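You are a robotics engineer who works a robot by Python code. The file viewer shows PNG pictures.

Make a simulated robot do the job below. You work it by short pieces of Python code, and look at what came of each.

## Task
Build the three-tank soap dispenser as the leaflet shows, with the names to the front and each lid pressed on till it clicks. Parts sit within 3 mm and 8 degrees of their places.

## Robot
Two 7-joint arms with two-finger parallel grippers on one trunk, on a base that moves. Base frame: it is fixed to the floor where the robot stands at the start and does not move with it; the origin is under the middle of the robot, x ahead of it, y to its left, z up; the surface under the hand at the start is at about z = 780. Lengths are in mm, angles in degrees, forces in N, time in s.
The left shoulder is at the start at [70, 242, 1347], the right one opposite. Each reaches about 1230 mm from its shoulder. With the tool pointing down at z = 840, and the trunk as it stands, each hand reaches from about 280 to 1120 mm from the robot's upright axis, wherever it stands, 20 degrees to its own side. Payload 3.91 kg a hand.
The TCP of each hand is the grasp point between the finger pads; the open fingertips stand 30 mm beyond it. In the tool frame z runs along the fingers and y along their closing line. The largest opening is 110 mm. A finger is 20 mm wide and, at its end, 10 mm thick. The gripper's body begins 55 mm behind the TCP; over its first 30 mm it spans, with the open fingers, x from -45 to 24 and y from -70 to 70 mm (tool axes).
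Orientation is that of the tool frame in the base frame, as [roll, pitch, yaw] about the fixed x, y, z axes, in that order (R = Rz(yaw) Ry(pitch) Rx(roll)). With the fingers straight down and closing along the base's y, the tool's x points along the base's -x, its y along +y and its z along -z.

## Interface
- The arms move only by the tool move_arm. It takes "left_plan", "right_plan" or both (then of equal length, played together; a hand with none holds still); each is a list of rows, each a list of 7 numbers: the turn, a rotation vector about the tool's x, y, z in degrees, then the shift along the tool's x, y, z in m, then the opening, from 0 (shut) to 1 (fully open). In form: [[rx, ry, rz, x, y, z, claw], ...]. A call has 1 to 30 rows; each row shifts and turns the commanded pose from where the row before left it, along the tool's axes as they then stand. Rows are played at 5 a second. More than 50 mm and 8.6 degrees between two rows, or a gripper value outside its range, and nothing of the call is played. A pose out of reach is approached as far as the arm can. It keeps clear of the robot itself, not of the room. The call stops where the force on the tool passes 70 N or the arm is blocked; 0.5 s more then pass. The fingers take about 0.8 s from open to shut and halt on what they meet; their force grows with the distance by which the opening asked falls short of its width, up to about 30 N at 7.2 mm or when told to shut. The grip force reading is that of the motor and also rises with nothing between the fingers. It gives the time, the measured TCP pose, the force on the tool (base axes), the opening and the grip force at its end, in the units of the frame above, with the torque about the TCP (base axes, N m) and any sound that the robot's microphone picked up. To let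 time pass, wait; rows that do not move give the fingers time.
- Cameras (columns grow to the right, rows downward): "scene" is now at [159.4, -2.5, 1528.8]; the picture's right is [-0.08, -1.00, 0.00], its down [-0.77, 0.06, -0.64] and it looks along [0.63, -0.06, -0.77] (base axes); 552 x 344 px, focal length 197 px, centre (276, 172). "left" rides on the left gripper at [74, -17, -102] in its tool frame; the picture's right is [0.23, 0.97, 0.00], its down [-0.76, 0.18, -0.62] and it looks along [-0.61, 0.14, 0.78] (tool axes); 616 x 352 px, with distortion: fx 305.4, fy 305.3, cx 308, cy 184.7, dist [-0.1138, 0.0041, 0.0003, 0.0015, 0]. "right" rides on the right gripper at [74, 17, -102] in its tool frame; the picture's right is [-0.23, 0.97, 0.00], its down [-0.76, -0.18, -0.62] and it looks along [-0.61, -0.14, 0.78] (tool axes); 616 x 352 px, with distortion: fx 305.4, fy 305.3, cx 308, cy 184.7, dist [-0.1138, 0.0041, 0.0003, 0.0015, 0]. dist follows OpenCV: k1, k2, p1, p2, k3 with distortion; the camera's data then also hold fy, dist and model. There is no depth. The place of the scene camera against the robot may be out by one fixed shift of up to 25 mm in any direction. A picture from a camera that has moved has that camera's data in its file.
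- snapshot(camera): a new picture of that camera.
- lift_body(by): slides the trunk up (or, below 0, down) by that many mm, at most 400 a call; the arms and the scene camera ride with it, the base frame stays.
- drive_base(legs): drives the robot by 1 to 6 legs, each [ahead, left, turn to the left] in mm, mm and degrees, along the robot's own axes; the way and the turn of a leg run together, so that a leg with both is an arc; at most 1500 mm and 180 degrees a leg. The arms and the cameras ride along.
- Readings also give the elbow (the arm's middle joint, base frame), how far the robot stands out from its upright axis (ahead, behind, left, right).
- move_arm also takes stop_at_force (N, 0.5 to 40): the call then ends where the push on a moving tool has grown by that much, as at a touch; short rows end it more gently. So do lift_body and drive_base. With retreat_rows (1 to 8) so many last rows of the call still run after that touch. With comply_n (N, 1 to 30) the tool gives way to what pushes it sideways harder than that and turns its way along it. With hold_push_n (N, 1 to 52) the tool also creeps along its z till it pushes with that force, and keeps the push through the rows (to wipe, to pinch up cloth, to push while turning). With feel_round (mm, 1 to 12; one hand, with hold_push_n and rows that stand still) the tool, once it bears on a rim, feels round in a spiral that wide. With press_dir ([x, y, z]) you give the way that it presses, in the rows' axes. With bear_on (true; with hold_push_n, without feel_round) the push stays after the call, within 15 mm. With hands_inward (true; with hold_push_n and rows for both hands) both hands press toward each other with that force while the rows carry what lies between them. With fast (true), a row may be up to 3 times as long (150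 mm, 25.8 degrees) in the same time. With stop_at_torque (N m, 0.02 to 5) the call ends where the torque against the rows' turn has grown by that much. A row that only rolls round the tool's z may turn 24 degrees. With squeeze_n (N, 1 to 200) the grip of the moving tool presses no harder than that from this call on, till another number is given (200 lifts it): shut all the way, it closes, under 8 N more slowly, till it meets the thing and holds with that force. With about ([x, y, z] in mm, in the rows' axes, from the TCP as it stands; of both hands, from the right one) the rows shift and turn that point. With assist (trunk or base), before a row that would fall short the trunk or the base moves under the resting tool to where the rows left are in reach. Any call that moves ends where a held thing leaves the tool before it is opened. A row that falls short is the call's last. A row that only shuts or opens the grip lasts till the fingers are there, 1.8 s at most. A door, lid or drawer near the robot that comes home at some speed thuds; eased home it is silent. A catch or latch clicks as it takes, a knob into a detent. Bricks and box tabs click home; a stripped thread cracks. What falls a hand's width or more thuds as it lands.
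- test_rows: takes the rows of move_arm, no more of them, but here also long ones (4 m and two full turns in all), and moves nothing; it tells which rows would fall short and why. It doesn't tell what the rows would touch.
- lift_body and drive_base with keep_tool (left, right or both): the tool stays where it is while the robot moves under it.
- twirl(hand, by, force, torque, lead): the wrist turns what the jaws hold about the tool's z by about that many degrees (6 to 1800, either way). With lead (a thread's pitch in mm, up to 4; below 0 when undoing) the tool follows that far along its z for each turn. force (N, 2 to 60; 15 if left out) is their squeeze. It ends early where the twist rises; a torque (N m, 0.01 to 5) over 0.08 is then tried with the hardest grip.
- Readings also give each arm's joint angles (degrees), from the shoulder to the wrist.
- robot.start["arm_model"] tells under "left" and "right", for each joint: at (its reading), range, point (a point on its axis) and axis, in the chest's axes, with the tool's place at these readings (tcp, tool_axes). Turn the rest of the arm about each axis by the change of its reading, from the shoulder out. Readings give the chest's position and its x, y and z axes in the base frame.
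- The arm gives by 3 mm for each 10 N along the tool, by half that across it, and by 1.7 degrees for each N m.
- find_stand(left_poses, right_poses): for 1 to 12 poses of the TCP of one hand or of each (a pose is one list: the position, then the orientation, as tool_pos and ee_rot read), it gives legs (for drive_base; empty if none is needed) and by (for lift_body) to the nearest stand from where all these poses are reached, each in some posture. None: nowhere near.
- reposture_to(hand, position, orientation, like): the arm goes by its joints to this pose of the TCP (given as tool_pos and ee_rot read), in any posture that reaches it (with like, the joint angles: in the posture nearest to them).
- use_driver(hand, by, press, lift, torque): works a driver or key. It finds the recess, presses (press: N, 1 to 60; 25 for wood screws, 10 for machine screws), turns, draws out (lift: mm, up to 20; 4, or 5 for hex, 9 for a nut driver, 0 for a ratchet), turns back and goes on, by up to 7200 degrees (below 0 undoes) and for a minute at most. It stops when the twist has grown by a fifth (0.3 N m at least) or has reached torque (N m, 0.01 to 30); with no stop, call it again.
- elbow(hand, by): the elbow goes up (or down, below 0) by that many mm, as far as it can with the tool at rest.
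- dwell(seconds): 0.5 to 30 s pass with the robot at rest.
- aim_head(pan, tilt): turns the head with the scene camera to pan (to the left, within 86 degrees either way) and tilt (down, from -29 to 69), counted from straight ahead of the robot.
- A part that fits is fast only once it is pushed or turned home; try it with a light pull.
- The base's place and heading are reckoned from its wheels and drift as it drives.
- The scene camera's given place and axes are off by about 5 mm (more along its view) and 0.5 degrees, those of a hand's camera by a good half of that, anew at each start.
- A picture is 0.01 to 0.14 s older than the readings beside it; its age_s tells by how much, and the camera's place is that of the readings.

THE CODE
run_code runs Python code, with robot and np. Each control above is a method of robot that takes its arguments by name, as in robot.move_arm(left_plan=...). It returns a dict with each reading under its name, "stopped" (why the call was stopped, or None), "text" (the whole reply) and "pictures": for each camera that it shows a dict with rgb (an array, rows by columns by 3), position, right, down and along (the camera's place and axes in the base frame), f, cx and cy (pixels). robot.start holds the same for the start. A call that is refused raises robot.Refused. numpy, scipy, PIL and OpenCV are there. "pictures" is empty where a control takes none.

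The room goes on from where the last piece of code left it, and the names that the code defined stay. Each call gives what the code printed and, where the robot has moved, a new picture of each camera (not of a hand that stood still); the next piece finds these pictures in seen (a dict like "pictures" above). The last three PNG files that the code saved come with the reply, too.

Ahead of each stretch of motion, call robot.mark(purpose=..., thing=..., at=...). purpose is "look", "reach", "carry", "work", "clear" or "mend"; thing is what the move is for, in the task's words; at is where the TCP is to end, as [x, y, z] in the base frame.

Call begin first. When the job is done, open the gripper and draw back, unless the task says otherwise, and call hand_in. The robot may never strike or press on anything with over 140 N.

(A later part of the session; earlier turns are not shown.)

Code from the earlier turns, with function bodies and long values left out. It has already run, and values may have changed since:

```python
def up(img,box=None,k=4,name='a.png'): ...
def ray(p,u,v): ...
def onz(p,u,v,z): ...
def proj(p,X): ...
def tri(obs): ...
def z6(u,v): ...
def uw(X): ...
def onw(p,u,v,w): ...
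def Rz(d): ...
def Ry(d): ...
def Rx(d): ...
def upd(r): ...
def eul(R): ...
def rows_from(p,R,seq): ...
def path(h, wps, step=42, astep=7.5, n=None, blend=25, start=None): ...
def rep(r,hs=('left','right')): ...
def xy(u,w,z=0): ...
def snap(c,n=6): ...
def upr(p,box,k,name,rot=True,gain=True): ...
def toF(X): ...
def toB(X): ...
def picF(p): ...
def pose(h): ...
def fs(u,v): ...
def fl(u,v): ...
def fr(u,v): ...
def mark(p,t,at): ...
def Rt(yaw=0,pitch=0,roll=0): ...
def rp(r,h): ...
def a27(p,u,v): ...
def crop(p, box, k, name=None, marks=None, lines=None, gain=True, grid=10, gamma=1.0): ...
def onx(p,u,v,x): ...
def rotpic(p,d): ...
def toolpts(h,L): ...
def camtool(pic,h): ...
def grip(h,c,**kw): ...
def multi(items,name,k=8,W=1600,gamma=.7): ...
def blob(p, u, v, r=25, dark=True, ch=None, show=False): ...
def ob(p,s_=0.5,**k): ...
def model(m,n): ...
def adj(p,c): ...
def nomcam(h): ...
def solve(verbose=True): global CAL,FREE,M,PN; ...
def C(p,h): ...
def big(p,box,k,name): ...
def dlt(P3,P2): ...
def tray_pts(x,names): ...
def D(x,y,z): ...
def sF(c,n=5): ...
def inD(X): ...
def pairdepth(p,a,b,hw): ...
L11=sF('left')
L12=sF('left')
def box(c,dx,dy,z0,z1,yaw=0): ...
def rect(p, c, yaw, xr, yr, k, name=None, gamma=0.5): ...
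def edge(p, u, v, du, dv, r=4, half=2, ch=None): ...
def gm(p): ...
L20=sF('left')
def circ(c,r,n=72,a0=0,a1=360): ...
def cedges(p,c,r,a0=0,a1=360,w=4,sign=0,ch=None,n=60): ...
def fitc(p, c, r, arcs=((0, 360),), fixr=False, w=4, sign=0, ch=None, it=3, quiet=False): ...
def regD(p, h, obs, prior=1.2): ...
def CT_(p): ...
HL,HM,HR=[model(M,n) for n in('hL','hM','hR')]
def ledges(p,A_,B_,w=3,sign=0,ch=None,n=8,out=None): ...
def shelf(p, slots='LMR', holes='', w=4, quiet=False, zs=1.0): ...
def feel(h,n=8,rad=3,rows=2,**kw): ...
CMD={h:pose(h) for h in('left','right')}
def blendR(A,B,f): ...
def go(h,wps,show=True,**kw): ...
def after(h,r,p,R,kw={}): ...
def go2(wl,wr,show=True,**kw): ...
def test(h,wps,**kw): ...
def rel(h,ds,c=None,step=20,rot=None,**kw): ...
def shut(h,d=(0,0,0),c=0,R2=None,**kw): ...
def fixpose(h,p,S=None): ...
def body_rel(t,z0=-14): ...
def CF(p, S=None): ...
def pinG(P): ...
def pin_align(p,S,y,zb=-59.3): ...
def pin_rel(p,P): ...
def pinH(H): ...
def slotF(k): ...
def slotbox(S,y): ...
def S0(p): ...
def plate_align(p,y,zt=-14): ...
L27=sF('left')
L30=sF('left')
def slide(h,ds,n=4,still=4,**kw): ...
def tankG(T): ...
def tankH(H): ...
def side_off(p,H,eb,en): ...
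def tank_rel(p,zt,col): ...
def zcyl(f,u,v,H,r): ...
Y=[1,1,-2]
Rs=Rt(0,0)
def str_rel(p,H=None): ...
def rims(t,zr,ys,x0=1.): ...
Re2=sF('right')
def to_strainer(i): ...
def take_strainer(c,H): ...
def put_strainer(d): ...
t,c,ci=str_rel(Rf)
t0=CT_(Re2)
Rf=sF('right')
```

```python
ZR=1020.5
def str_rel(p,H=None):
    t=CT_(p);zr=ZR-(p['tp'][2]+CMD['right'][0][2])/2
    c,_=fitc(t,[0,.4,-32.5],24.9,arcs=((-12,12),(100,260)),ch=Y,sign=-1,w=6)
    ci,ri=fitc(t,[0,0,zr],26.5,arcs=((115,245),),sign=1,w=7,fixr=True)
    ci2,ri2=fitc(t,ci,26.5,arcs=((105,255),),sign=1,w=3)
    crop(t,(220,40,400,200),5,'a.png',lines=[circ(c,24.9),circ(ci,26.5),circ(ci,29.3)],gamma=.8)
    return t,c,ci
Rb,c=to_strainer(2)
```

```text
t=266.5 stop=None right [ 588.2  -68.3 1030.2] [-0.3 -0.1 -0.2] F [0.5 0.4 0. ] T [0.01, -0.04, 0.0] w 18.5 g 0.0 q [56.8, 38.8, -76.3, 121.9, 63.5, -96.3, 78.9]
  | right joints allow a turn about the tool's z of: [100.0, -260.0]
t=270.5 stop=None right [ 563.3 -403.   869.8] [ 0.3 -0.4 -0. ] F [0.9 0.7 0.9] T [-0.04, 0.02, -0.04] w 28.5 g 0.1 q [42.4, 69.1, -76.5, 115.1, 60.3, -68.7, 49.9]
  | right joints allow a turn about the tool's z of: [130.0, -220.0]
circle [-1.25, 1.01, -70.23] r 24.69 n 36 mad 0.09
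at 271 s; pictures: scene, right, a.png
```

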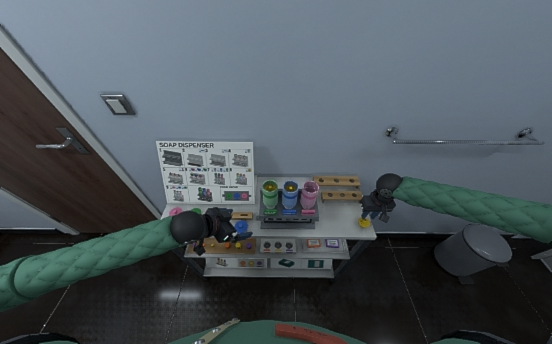

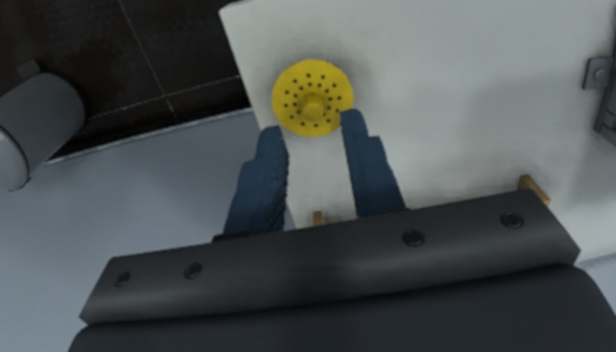

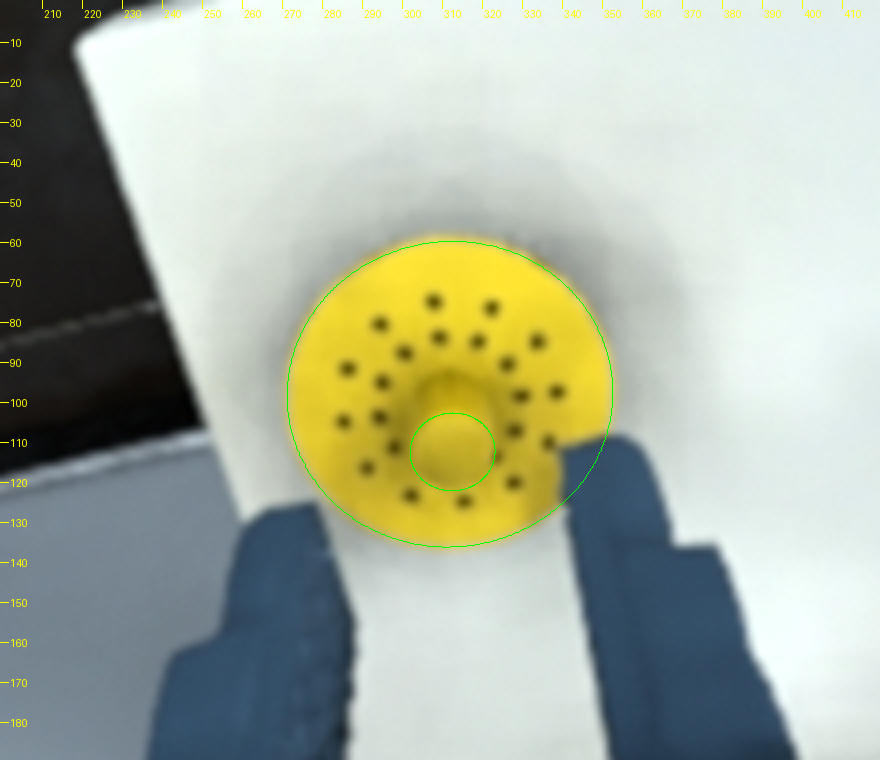

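```python
Rd,t,c,ci=take_strainer(c,np.array(HR)+[-1,0,0])
o=rims(t,ci[2],[75,150])
```

```text
t=272.3 stop=None right [ 562.5 -401.8  830.6] [ 0.   0.1 -0.1] F [-0.3  0.3 -0.3] T [0.0, -0.02, 0.03] w 22.6 g 0.0 q [40.4, 67.0, -77.3, 111.8, 58.5, -66.8, 49.6]
  | right joints allow a turn about the tool's z of: [130.0, -230.0]
t=272.8 stop=None right [ 562.4 -401.6  831.1] [ 0.1  0.2 -0.1] F [0.4 0.2 0.3] T [-0.01, 0.01, 0.01] w 10.5 g 29.6 q [40.4, 67.0, -77.2, 111.8, 58.6, -66.8, 49.6]
  | right joints allow a turn about the tool's z of: [130.0, -230.0]
t=276.8 stop=None right [ 586.8 -142.6 1076.9] [ 0.   0.2 -0.1] F [-0.4  0.7  1.1] T [-0.01, -0.02, 0.02] w 10.5 g 30.3 q [58.4, 47.3, -72.5, 126.2, 69.0, -96.8, 74.7]
  | right joints allow a turn about the tool's z of: [100.0, -250.0]
circle [-0.18, 0.47, -32.5] r 25.25 n 32 mad 0.23
circle [0.37, 2.03, -56.68] r 26.5 n 19 mad 0.12
circle [1.04, 1.88, -56.68] r 27.12 n 23 mad 0.12
   [0.91, 75.47, -56.68] 25.82 [1.44, 75.68, -56.68] 28.98
   [3.91, 150.51, -56.68] 25.71 [4.35, 151.15, -56.68] 29.12
at 277 s; pictures: scene, right, a.png
```

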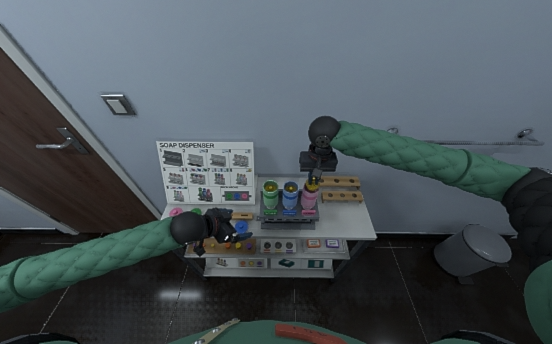

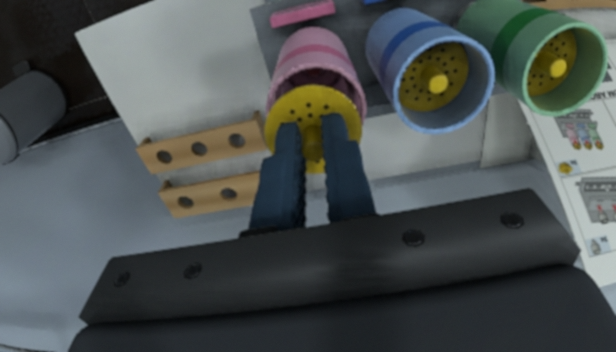

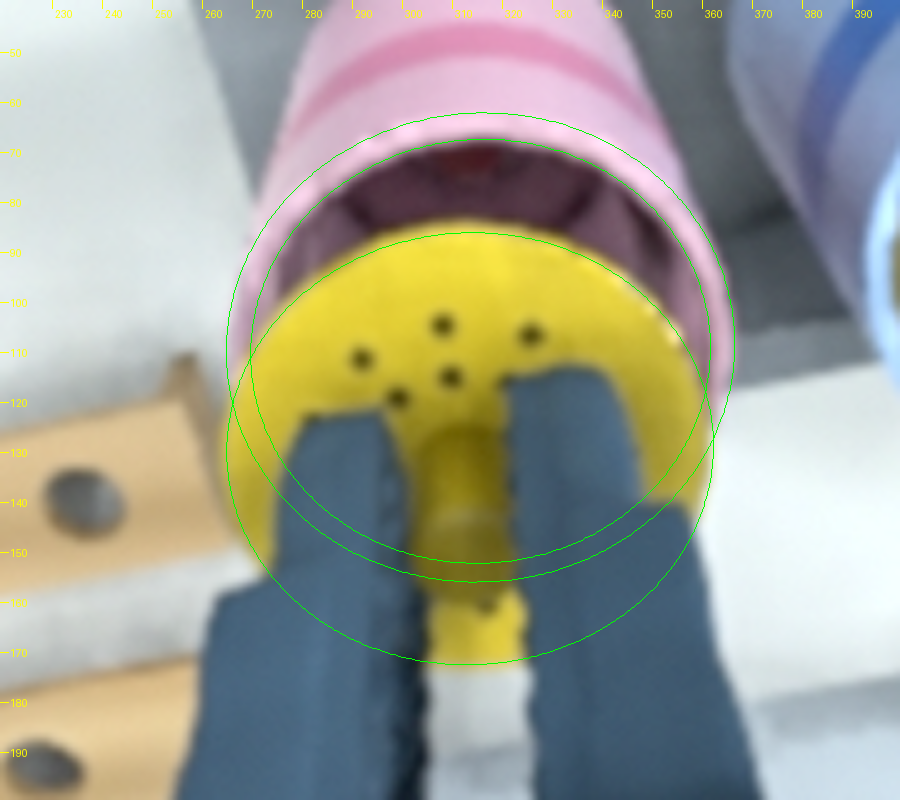

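```python
d=(.5,1.4)
mark('carry','strainer',CMD['right'][0]*[1,1,0]+[d[0],d[1],1027])
rel('right',[[d[0],d[1],-7],[0,0,1058-CMD['right'][0][2]+7]],step=7)
p=sF('right');t,c,ci=str_rel(p)
e=(ci-c)[:2]+[.5,0];print('off',e)
if np.linalg.norm(e)<1.0:
    r=rel('right',[[e[0]*.5,e[1]*.5,-2],[0,0,-36]],step=5,stop_at_force=4)
Rf=sF('right');crop(Rf,(240,60,390,200),6,'b.png',gamma=.7)
```

```text
t=277.9 stop=None right [ 588.4 -140.2 1057.7] [ 0.   0.2 -0.1] F [ 0.1  0.4 -0.2] T [-0.0, -0.01, 0.0] w 10.5 g 29.8 q [57.2, 46.9, -73.3, 125.2, 67.2, -95.7, 74.2]
  | right joints allow a turn about the tool's z of: [110.0, -250.0]
circle [-0.25, 0.33, -32.5] r 25.15 n 32 mad 0.16
circle [-1.33, -0.23, -37.28] r 26.5 n 21 mad 0.14
circle [-0.83, -0.14, -37.28] r 26.94 n 25 mad 0.13
off [-0.6 -0.6]
t=280.3 stop=stopped in row 9 (right hand): the force on the tool changed by as much as was asked; the commanded pose now lies on the row's line, as far along as the tool got right [ 588.3 -140.5 1027.9] [ 0.1  0.2 -0.1] F [0.3 0.4 2.3] T [0.09, 0.05, 0.03] w 10.5 g 29.6 q [55.1, 46.8, -74.3, 123.8, 64.7, -93.8, 73.2]
  | right joints allow a turn about the tool's z of: [110.0, -250.0]
  | stopped in row 9 (right hand): the force on the tool changed by as much as was asked; the commanded pose now lies on the row's line, as far along as the tool got
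at 280 s; pictures: scene, right, a.png, b.png
```

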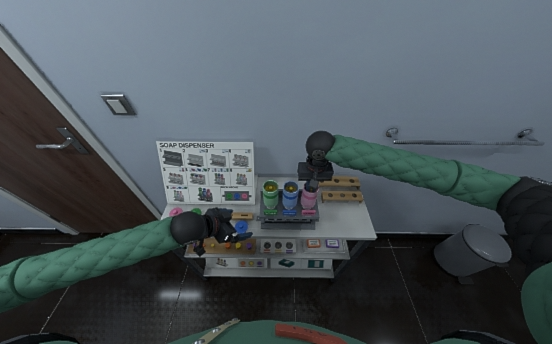

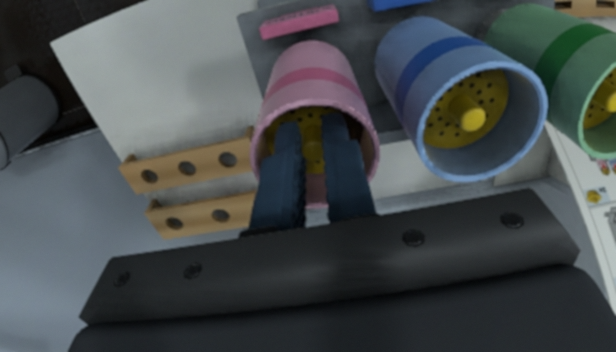

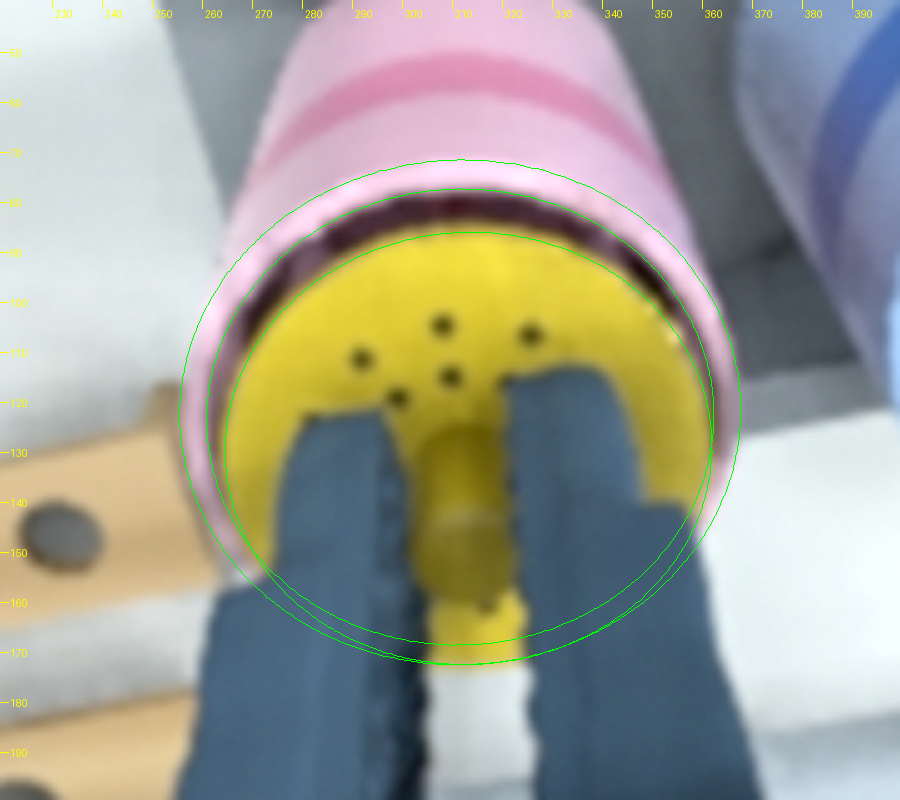

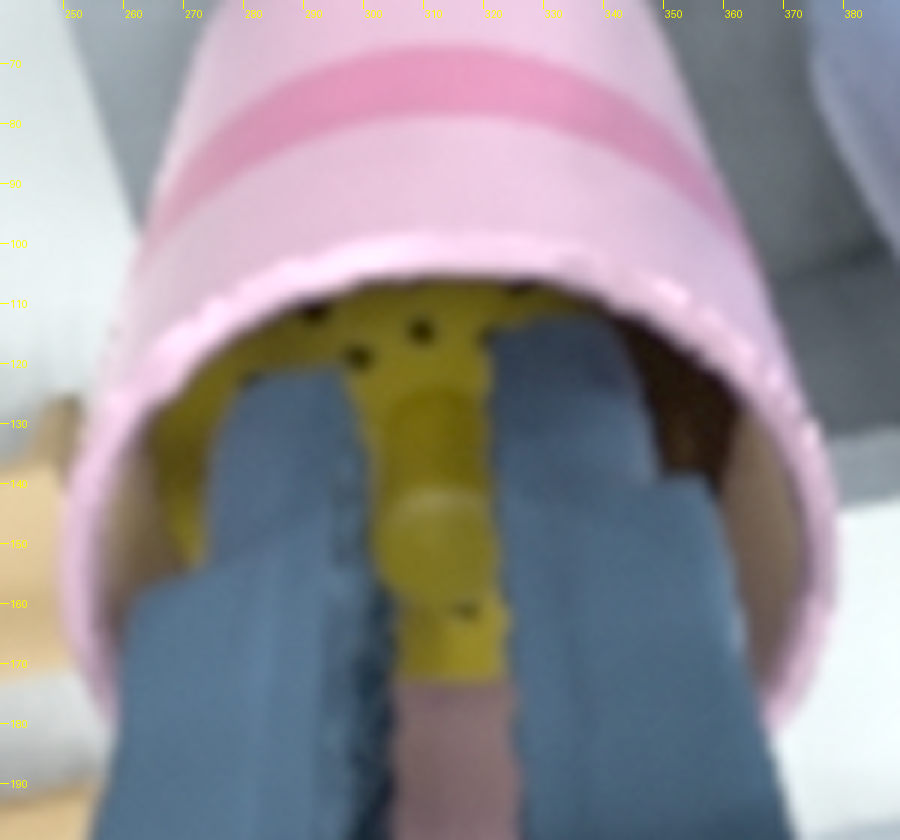

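```python
names=[k for k,v in list(globals().items()) if isinstance(v,dict) and 'rgb' in v and v.get('h') in('left','right') and k[0] in 'LR' and k[1:].isdigit()]
LD0=[np.array([548,140,795.]),np.array([600,360,795.]),np.array([600,440,795.])]
for k in names:
    f=CF(globals()[k]);o=[]
    for s in LD0:
        uv=proj(f,s)[0];d=(s-f['position'])
        if d@f['along']>50 and d@f['along']>.5*np.linalg.norm(d) and 10<uv[0]<606 and 0<uv[1]<230: o.append((np.round(uv).tolist(),round(np.linalg.norm(d)),round(np.degrees(np.arcsin(-d[2]/np.linalg.norm(d))))))
        else: o.append(None)
    if any(o): print(k,np.round(f['position']),o)
```

```text
L6 [304.  35. 948.] [([433.0, 129.0], 306, 30), ([587.0, 177.0], 465, 19), None]
L7 [303.  35. 949.] [([433.0, 128.0], 307, 30), ([587.0, 177.0], 466, 19), None]
L8 [356. -79. 805.] [([562.0, 183.0], 291, 2), None, None]
L11 [348. 354. 879.] [None, ([284.0, 109.0], 266, 18), ([373.0, 128.0], 279, 18)]
L12 [389. 350. 777.] [None, ([281.0, 120.0], 212, -5), ([389.0, 141.0], 230, -4)]
L13 [390. 350. 777.] [None, ([281.0, 120.0], 211, -5), ([390.0, 142.0], 230, -4)]
L14 [375. -81. 808.] [([592.0, 153.0], 281, 3), None, None]
L20 [332. -19. 944.] [([502.0, 105.0], 307, 29), None, None]
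L21 [ 581.  339. 1001.] [([223.0, 202.0], 289, 46), None, None]
L22 [ 581.  340. 1001.] [([223.0, 203.0], 289, 45), None, None]
L23 [ 582.  341. 1002.] [([222.0, 203.0], 291, 46), None, None]
L27 [583. 272. 937.] [([204.0, 197.0], 197, 46), None, None]
L30 [582. 205. 937.] [([209.0, 95.0], 160, 63), None, None]
at 280 s; pictures: none, as the robot has not moved
```

```python
crop(L11,(200,50,450,180),5,'a.png',gamma=.8)
crop(L12,(190,60,470,190),4,'b.png',gamma=.8)
crop(L30,(110,10,310,190),5,'c.png',gamma=.8)
```

```text
at 280 s; pictures: a.png, b.png, c.png
```

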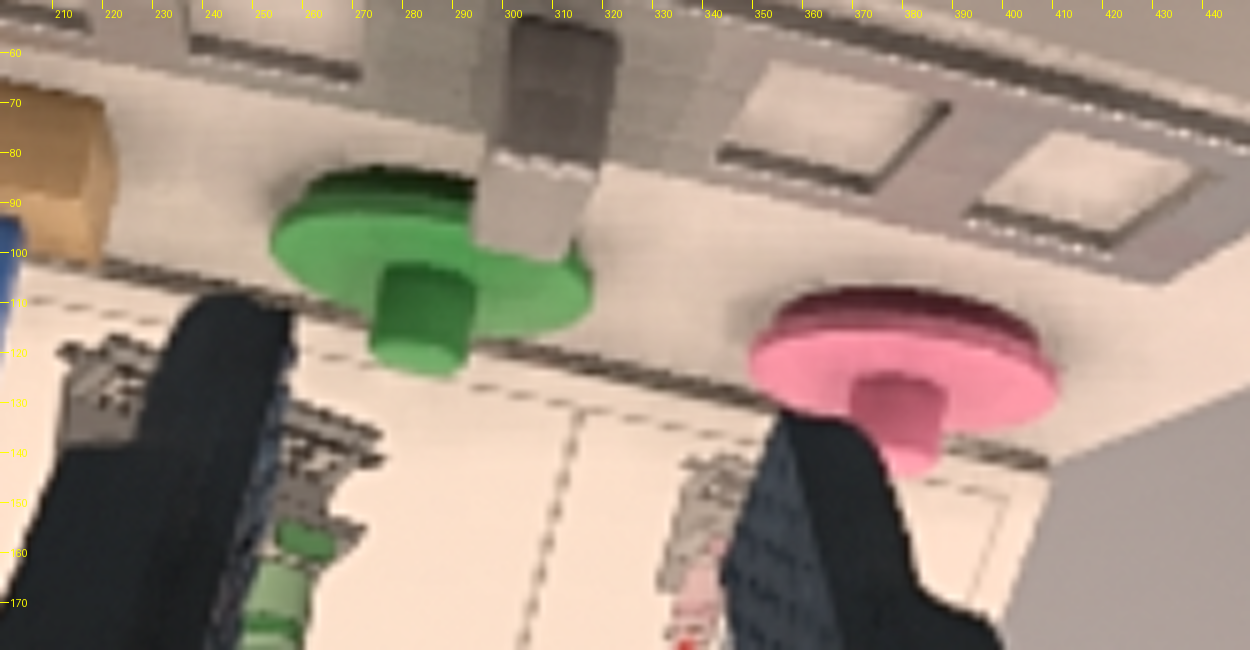

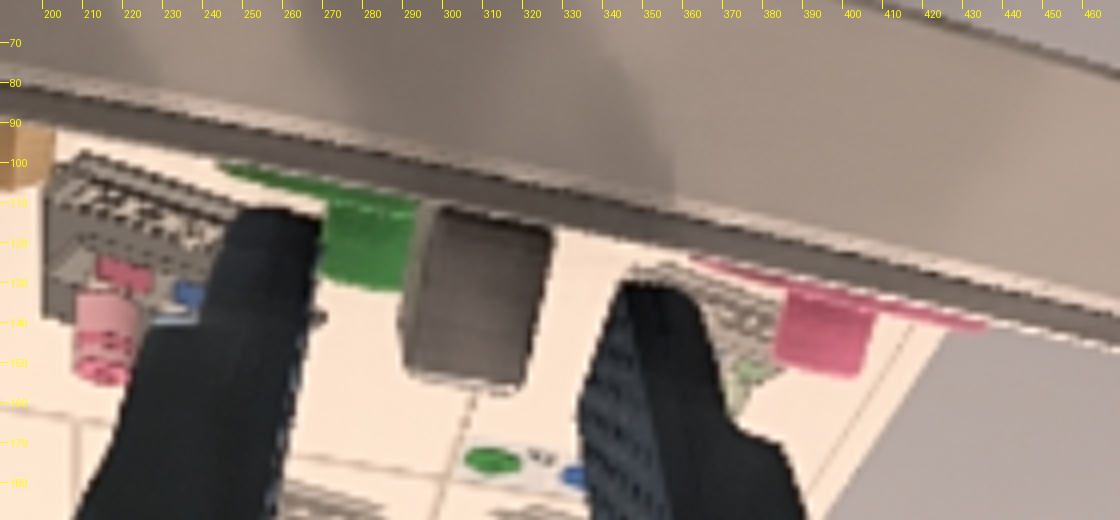

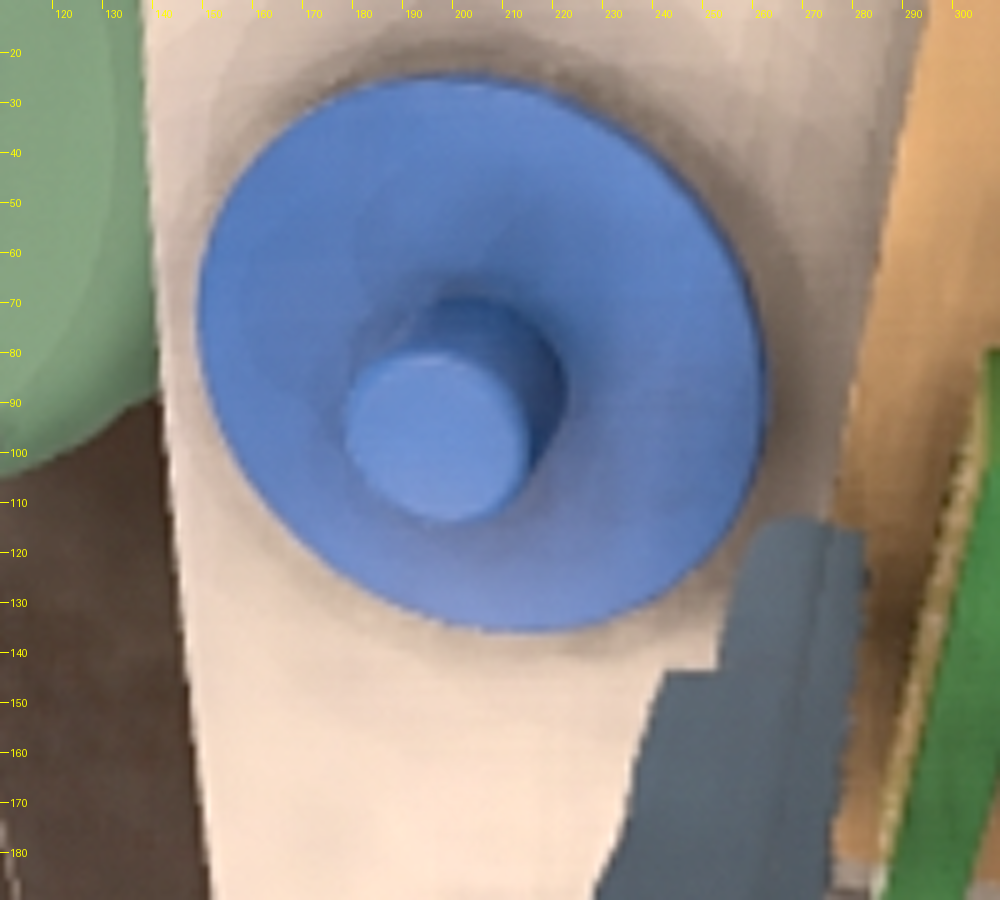

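```python
f11,f12,f30,f20,f27l=CF(L11),CF(L12),CF(L30),CF(L20),CF(L27)
crop(L20,(450,60,560,150),8,'a.png',gamma=.8)
crop(L27,(140,140,270,240),7,'b.png',gamma=.8)
for z in (789,792,795):
    print(z)
    fitc(f30,[548,140,z],29,ch=[-1,0,1],sign=-1,w=10)
    fitc(f11,[600,360,z],29,arcs=((20,110),(250,330)),ch=[-1,1,0],sign=-1,w=5)
    fitc(f11,[600,443,z],29,arcs=((20,110),(250,290)),ch=[1,-1,0],sign=-1,w=6)
for z in (805,808):
    print(onz(f30,196.8,97,z), np.linalg.norm(onz(f30,178.3,93,z)-onz(f30,215.3,100,z)), onz(f11,283,120.5,z),onz(f11,378,141,z))
print(onx(f12,393.5,151.5,592),onx(f12,282,131,592),onx(f12,397,131,592))
```

```text
789
circle [544.62, 141.67, 789.0] r 29.01 n 60 mad 0.08
circle [608.62, 360.84, 789.0] r 28.45 n 28 mad 0.27
circle [612.47, 449.89, 789.0] r 28.49 n 19 mad 0.16
792
circle [545.38, 142.96, 792.0] r 28.42 n 60 mad 0.09
circle [600.02, 360.58, 792.0] r 27.48 n 28 mad 0.25
circle [603.51, 446.58, 792.0] r 27.63 n 18 mad 0.23
795
circle [546.13, 144.24, 795.0] r 27.83 n 60 mad 0.09
circle [591.37, 360.32, 795.0] r 26.5 n 28 mad 0.26
circle [594.75, 443.44, 795.0] r 26.62 n 18 mad 0.2
[544.8 142.3 805. ] 17.1390366068091 [601.5 360.6 805. ] [604.  447.4 805. ]
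[545.6 143.7 808. ] 16.749185488279377 [591.2 360.3 808. ] [593.6 443.6 808. ]
[592.  441.8 800.7] [592.  361.9 801.5] [592.  440.2 786.2]
at 280 s; pictures: a.png, b.png
```

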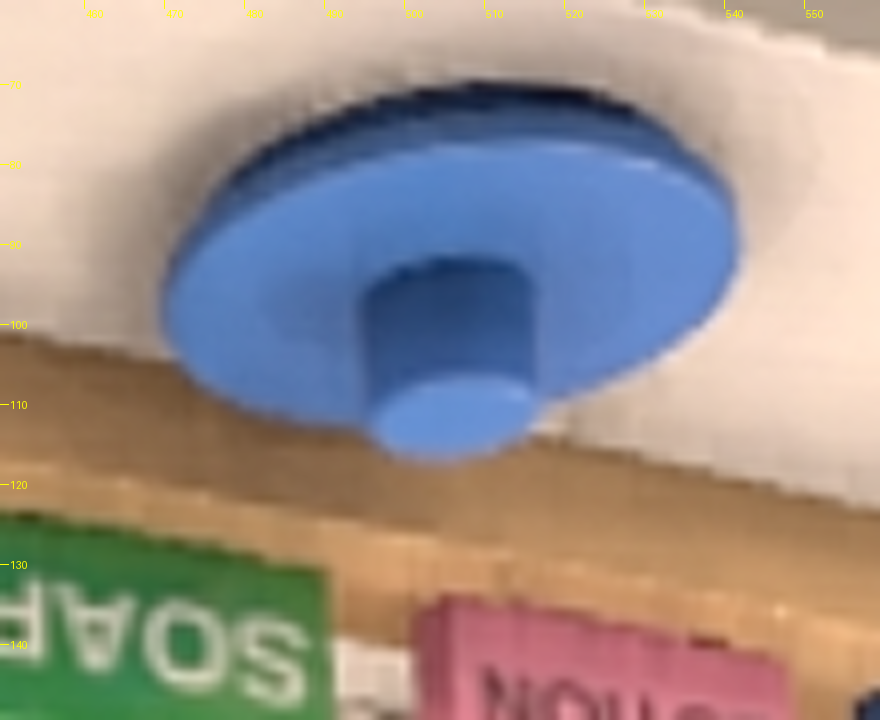

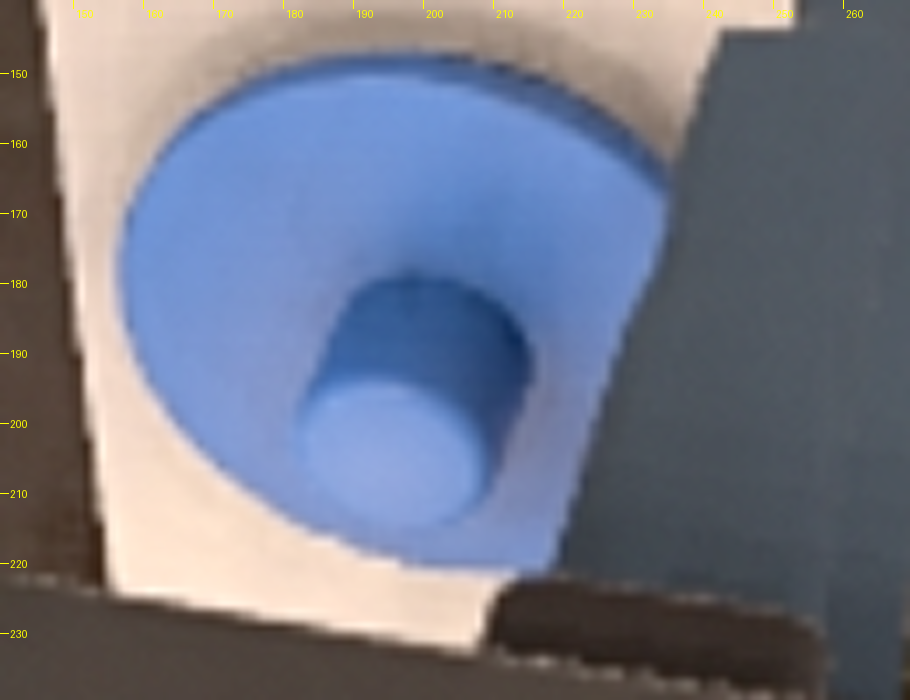

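```python
print('blue',tri([(f30,196.8,97),(f20,506,111.6),(f27l,195.7,204.3)]))
for z in (787,789,791):
    fitc(f20,[544,141,z],29,arcs=((30,130),(270,340)),ch=[-1,0,1],sign=-1,w=4)
print('green',onz(f11,283,120.5,803),'pink',onz(f11,378,141,803))
print(onx(f12,393.5,151.5,600),onx(f12,282,131,600))
fd=CF(Re2)
crop(fd,(380,0,616,130),5,'a.png',gamma=.8,marks=[[608,361,803],[612,450,803]])
Sb=sF('scene')
crop(Sb,(140,130,330,260),6,'b.png',gamma=.8)
print(tri([(f11,283,120.5),(fd,591,9)]))
```

```text
blue (array([544.7, 140.8, 803. ]), [0.7, 0.2, 0.6])
circle [546.56, 142.47, 787.0] r 29.05 n 22 mad 0.09
circle [543.82, 140.39, 789.0] r 28.7 n 22 mad 0.09
circle [541.08, 138.34, 791.0] r 28.32 n 22 mad 0.1
green [608.4 360.8 803. ] pink [610.9 449.9 803. ]
[600.  445.4 801.7] [600.  362.4 802.5]
(array([616.6, 357.6, 797. ]), [4.9, 4.9])
at 280 s; pictures: a.png, b.png
```

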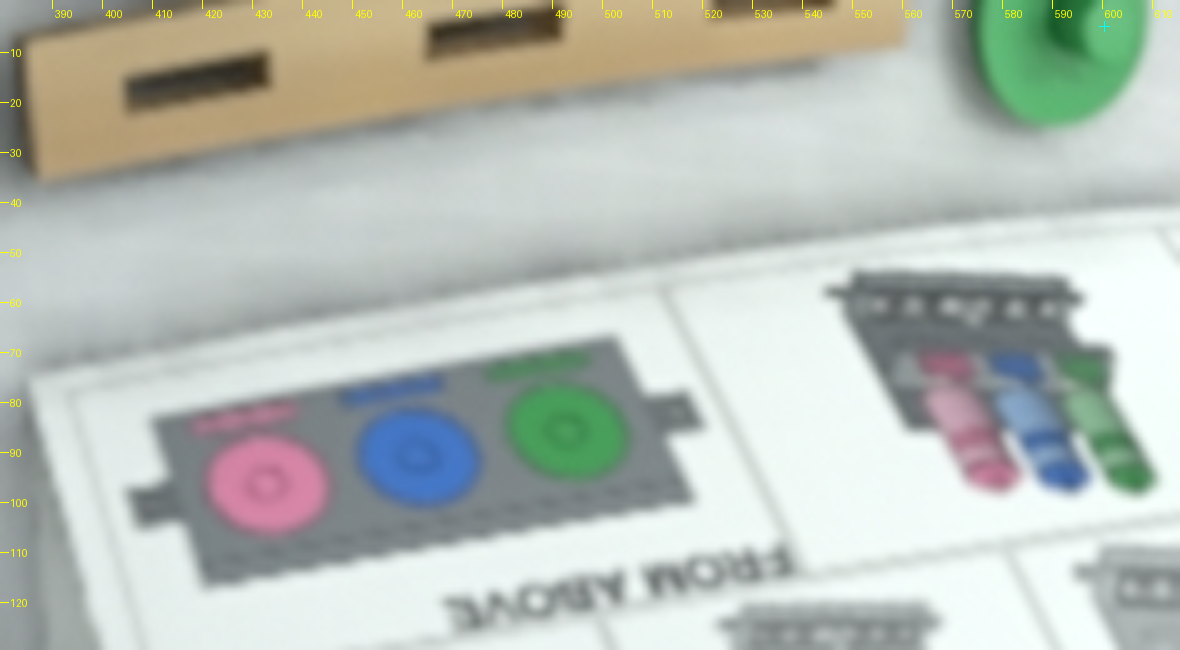

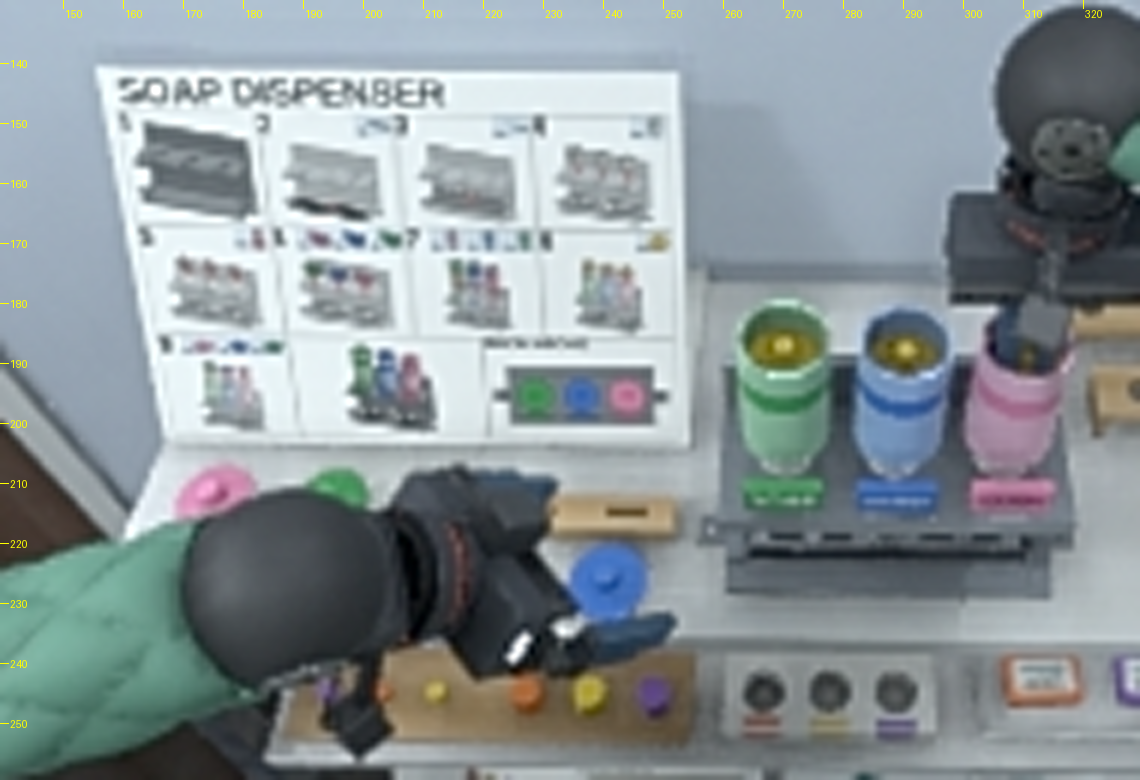

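```python
LD={'blue':np.array([544.7,141.3,803]),'green':np.array([608.4,360.8,803]),'pink':np.array([611,449.9,803.])}
HH={'green':np.array(HL),'blue':np.array(HM),'pink':np.array(HR)}
Ro=Rt(57,55);Po=np.array([497,-243,1033.])
pp=dict(Rf);pp['tR']=Ro;t=CT_(pp);t['position']=t['position']+Po;print(t['position'])
for k,H in HH.items():
    print(k,[np.round(proj(t,circ([*H[:2],z],29)).min(0)).tolist()+np.round(proj(t,circ([*H[:2],z],29)).max(0)).tolist() for z in(921,1021,1050)])
q=CMD['right'][0]
wr=[(q+[0,0,50],Rs,.165),(np.array([545,-215,1085]),Rt(25,25),.6),(Po,Ro,1)]
test('right',wr,step=50)
for yaw in (0,-20):
    Rl=Rt(yaw,0)
    test('left',[(LD['pink']+[0,0,60],Rl,.3),(LD['pink']+[0,0,16],Rl,.3),(np.array([590,200,1100]),Rl,.3),(np.array([589,-141,1100]),Rl,.3),(np.array([589,-141,1050]),Rl,.3)],step=50)
```

```text
[ 414.  -344.  1032.5]
green [[342.0, 60.0, 388.0, 77.0], [358.0, 142.0, 404.0, 152.0], [362.0, 165.0, 408.0, 174.0]]
blue [[304.0, 48.0, 358.0, 70.0], [322.0, 146.0, 376.0, 157.0], [327.0, 173.0, 381.0, 183.0]]
pink [[250.0, 31.0, 315.0, 60.0], [271.0, 151.0, 337.0, 164.0], [278.0, 184.0, 343.0, 197.0]]
every row is in reach
left hand would fall short: row 23, 24, 25 (row 23: the arm would meet the other arm; short by 13.0 mm and 0.0 degrees; the last pose is in reach with the trunk moved by -250.0 mm; with assist the robot looks for a place from which the rows are in reach)
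left hand would fall short: row 22, 23, 24, 25 (row 22: the arm would meet the other arm; short by 12.0 mm and 0.0 degrees; the last pose is in reach with the trunk moved by -250.0 mm; with assist the robot looks for a place from which the rows are in reach)
at 280 s; pictures: scene
```

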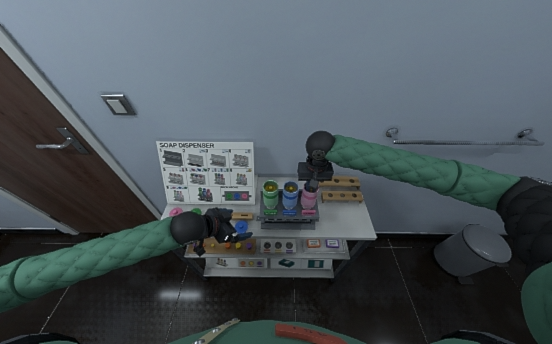

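```python
mark('clear','strainer',CMD['right'][0]+[0,0,50])
shut('right',c=.165)
q=CMD['right'][0].copy()
Ro=Rt(60,55)
A=LD['green']+[0,0,52]
mark('reach','green lid',A)
ql,Rl0=CMD['left']
wr=[(q+[0,0,25],Rs,.165),(q+[0,0,52],Rs,.165),(np.array([545,-210,1085]),Rt(28,26),.6),(Po,Ro,1)]
wl=[(np.array([570,300,945]),Rt(-14,12),.5),(A+[0,0,35],Rs,.32),(A,Rs,.32)]
r=go2(wl,wr,step=30,blend=14)
La=sF('left');Ra=sF('right');fixpose('left',La)
t=CT_(La);zf=789-CMD['left'][0][2]
GC={'green':[-1,1,0],'pink':[1,-1,0],'blue':[-1,0,1]}
c,_=fitc(t,[0,0,zf],29,arcs=((-60,60),(110,250)),ch=GC['green'],sign=-1,w=10)
crop(t,(200,0,420,190),4,'a.png',lines=[circ(c,29),circ(c+[0,0,14],8.5)])
crop(Ra,(220,10,440,210),5,'b.png',gamma=.8)
```

```text
t=280.9 stop=None right [ 587.9 -140.6 1027.5] [ 0.   0.2 -0.1] F [-0.7  0.3 -0.3] T [-0.01, 0.03, 0.01] w 18.6 g 0.1 q [55.1, 46.8, -74.4, 123.9, 64.6, -93.8, 73.2]
  | right joints allow a turn about the tool's z of: [110.0, -250.0]
t=285.3 stop=None left [609.3 362.  854.9] [-0.   0.1 -0. ] F [-0.  -0.9 -0.1] T [-0.01, 0.03, 0.0] w 35.2 g 0.2 q [26.5, 57.0, -53.3, 109.5, 54.4, -81.0, 44.3]
  | left joints allow a turn about the tool's z of: [220.0, -190.0]
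  | right joints allow a turn about the tool's z of: [180.0, -250.0]
t=285.3 stop=None right [ 497.2 -243.9 1033.8] [ -0.3 -55.1  60.1] F [ 0.4  0.  -0.8] T [0.01, -0.03, -0.03] w 107.5 g 0.0 q [42.9, 80.7, -81.6, 136.1, 50.8, -14.9, 5.4]
  | left joints allow a turn about the tool's z of: [220.0, -190.0]
  | right joints allow a turn about the tool's z of: [180.0, -250.0]
circle [1.64, -0.99, -65.74] r 29.19 n 39 mad 0.08
at 285 s; pictures: scene, right, left, a.png, b.png
```

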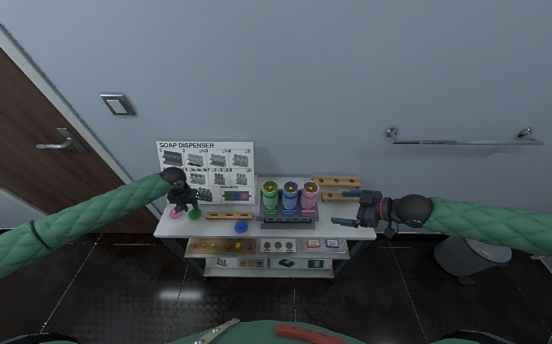

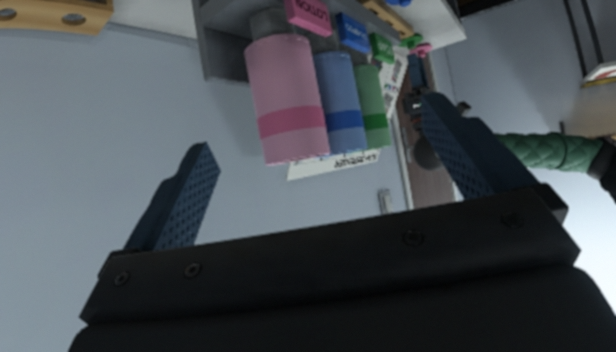

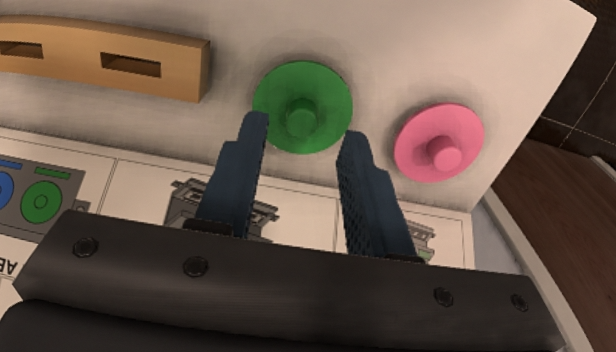

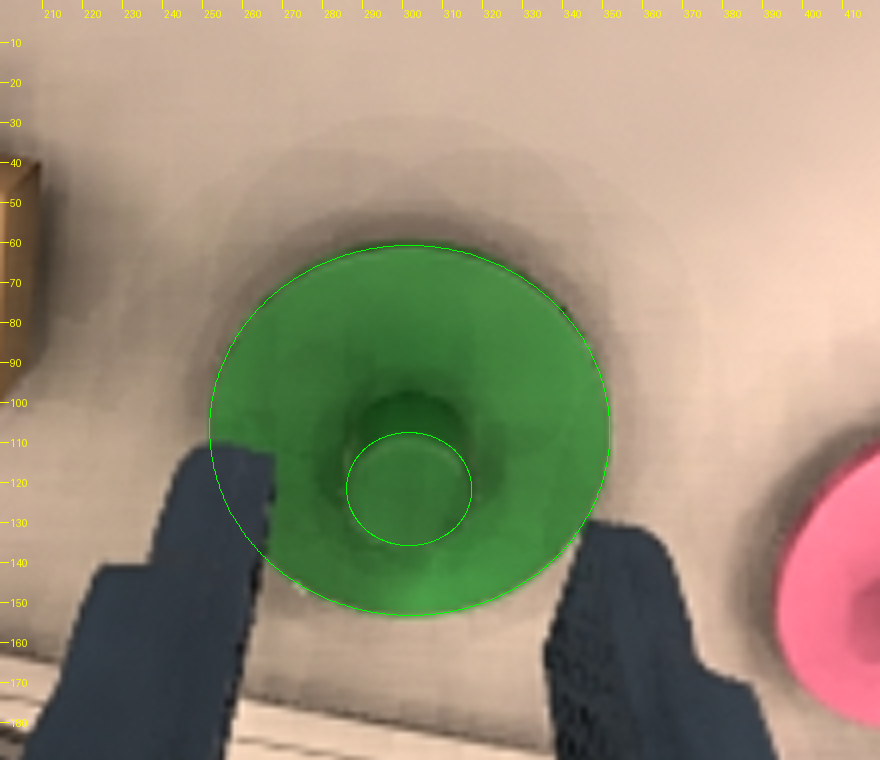

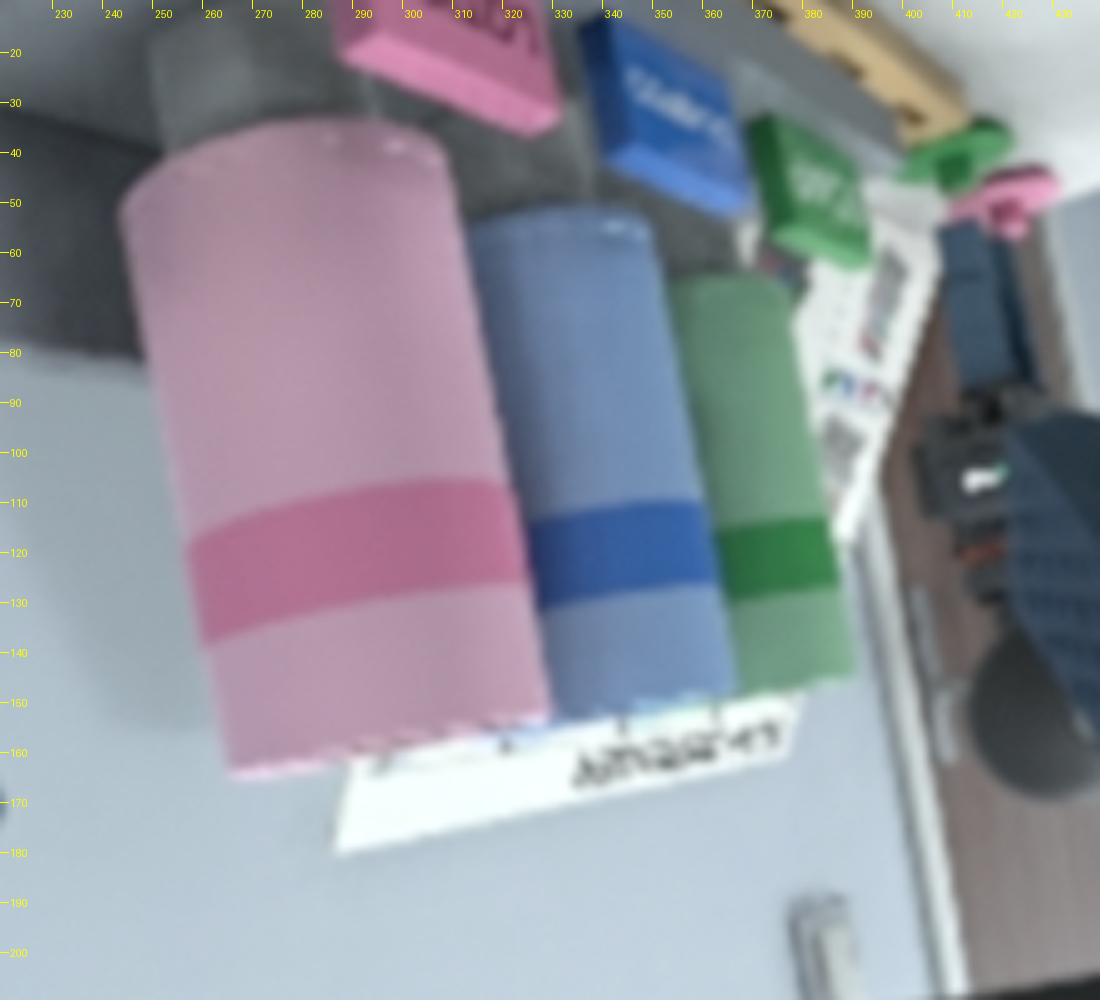

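```python
p0=CMD['left'][0].copy()
cc,_=fitc(t,LD['pink']-p0-[0,0,14],29,arcs=((-20,200),),ch=GC['pink'],sign=-1,w=10);LD['pink']=cc+p0+[0,0,14];print(LD['pink'])
fo=CF(Ra)
for nm,(u,v) in(('pink',(276,163)),('green',(385,145.3))):
    print(nm,zcyl(fo,*edge(Ra,u,v,-.15,1,r=3,half=2),HH[nm],29))
d=np.array([c[0]-.2,c[1]+.5,0]);G=p0+d;G[2]=820.5
mark('reach','green lid',G)
go('left',[(p0+d+[0,0,-14],Rs,.28),(G,Rs,.25)],step=14)
Lb=sF('left');t2=CT_(Lb)
c,_=fitc(t2,[0,0,-31.5],29,arcs=((-20,20),(100,260)),ch=GC['green'],sign=-1,w=8)
crop(t2,(220,60,400,220),5,'a.png',lines=[circ(c,29),circ(c+[0,0,14],8.5)])
```

```text
circle [4.93, 89.25, -65.74] r 29.29 n 36 mad 0.09
[613.8 451.1 803. ]
pink [ 586.8 -169.9 1021. ]
green [ 564.2   -3.1 1020.4]
t=286.3 stop=None left [609.8 360.5 820.4] [ 0.1  0.2 -0. ] F [ 0.2 -0.4 -0.2] T [-0.01, -0.02, 0.0] w 28.1 g 0.1 q [25.5, 55.3, -54.1, 106.5, 52.8, -79.0, 43.2]
  | left joints allow a turn about the tool's z of: [220.0, -190.0]
circle [-0.15, -1.05, -31.5] r 29.23 n 34 mad 0.09
at 286 s; pictures: scene, left, a.png
```

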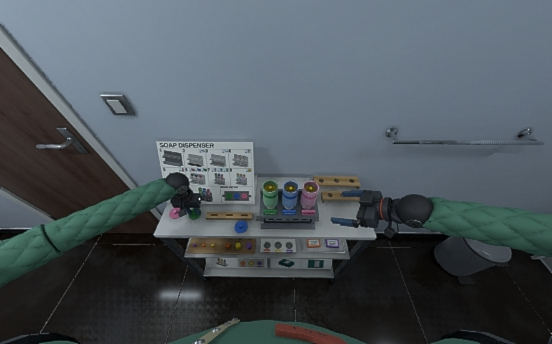

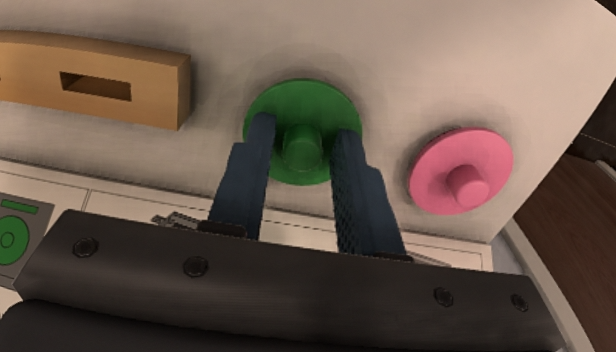

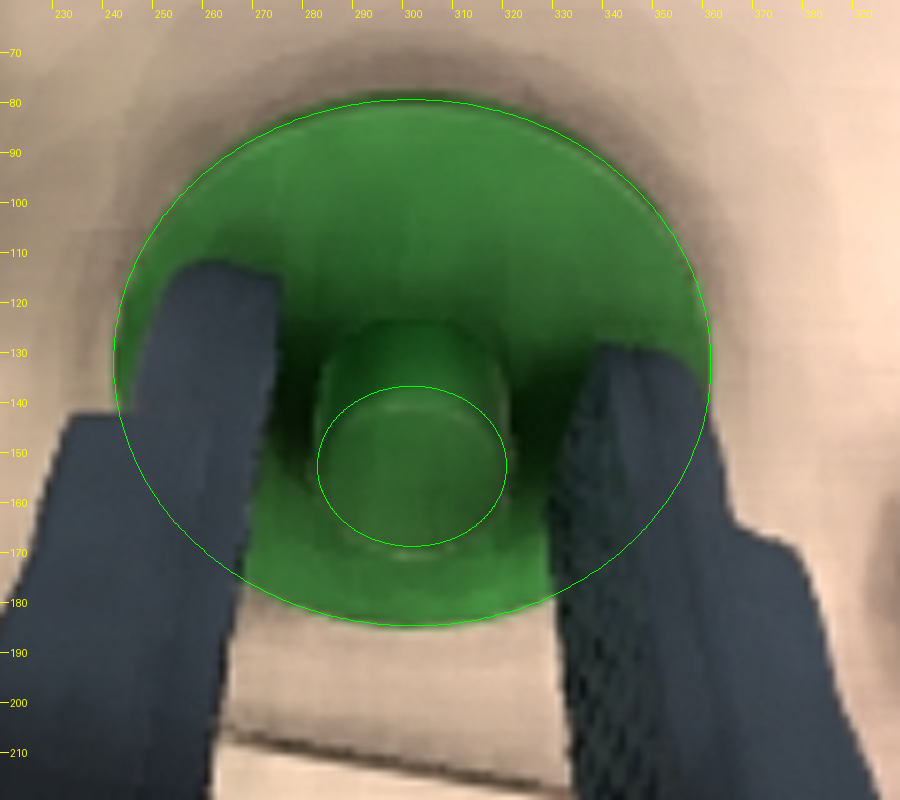

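```python
def carry_lid(col,T):
    r=shut('left')
    assert 14<r['left_gripper_width']<20
    q=CMD['left'][0].copy()
    mark('carry',col+' lid',T)
    ys=130 if q[1]>200 else q[1]-10
    w=[(q+[0,0,50],Rs,0),(np.array([(q[0]+3*T[0])/4,ys,1104 if col!='green' else 1095]),Rs,0),(T+[0,8,32 if col!='green' else 22],Rs,0),(T,Rs,0)]
    go('left',w,step=40,blend=28)
    return sF('left'),sF('right')
Lc,Rc=carry_lid('green',np.array([590.6,9.6,1072.]))
crop(Lc,(220,40,400,200),5,'a.png',gamma=.8)
crop(Rc,(320,110,420,200),10,'b.png',gamma=.8)
```

```text
t=287.1 stop=None left [609.3 360.6 820.6] [ 0.1 -0.4  0.1] F [ 0.2 -0.5  1.4] T [-0.01, 0.0, 0.01] w 16.4 g 30.0 q [25.3, 55.4, -54.1, 106.7, 52.4, -78.6, 43.4]
  | left joints allow a turn about the tool's z of: [220.0, -190.0]
t=290.6 stop=None left [ 588.9   10.2 1070. ] [ 0.1 -0.4  0.1] F [ 0.6  0.4 -0.6] T [-0.03, 0.0, -0.02] w 16.4 g 29.5 q [58.7, 31.4, -74.3, 120.6, 65.4, -101.4, 82.7]
  | left joints allow a turn about the tool's z of: [260.0, -90.0]
at 291 s; pictures: scene, left, a.png, b.png
```

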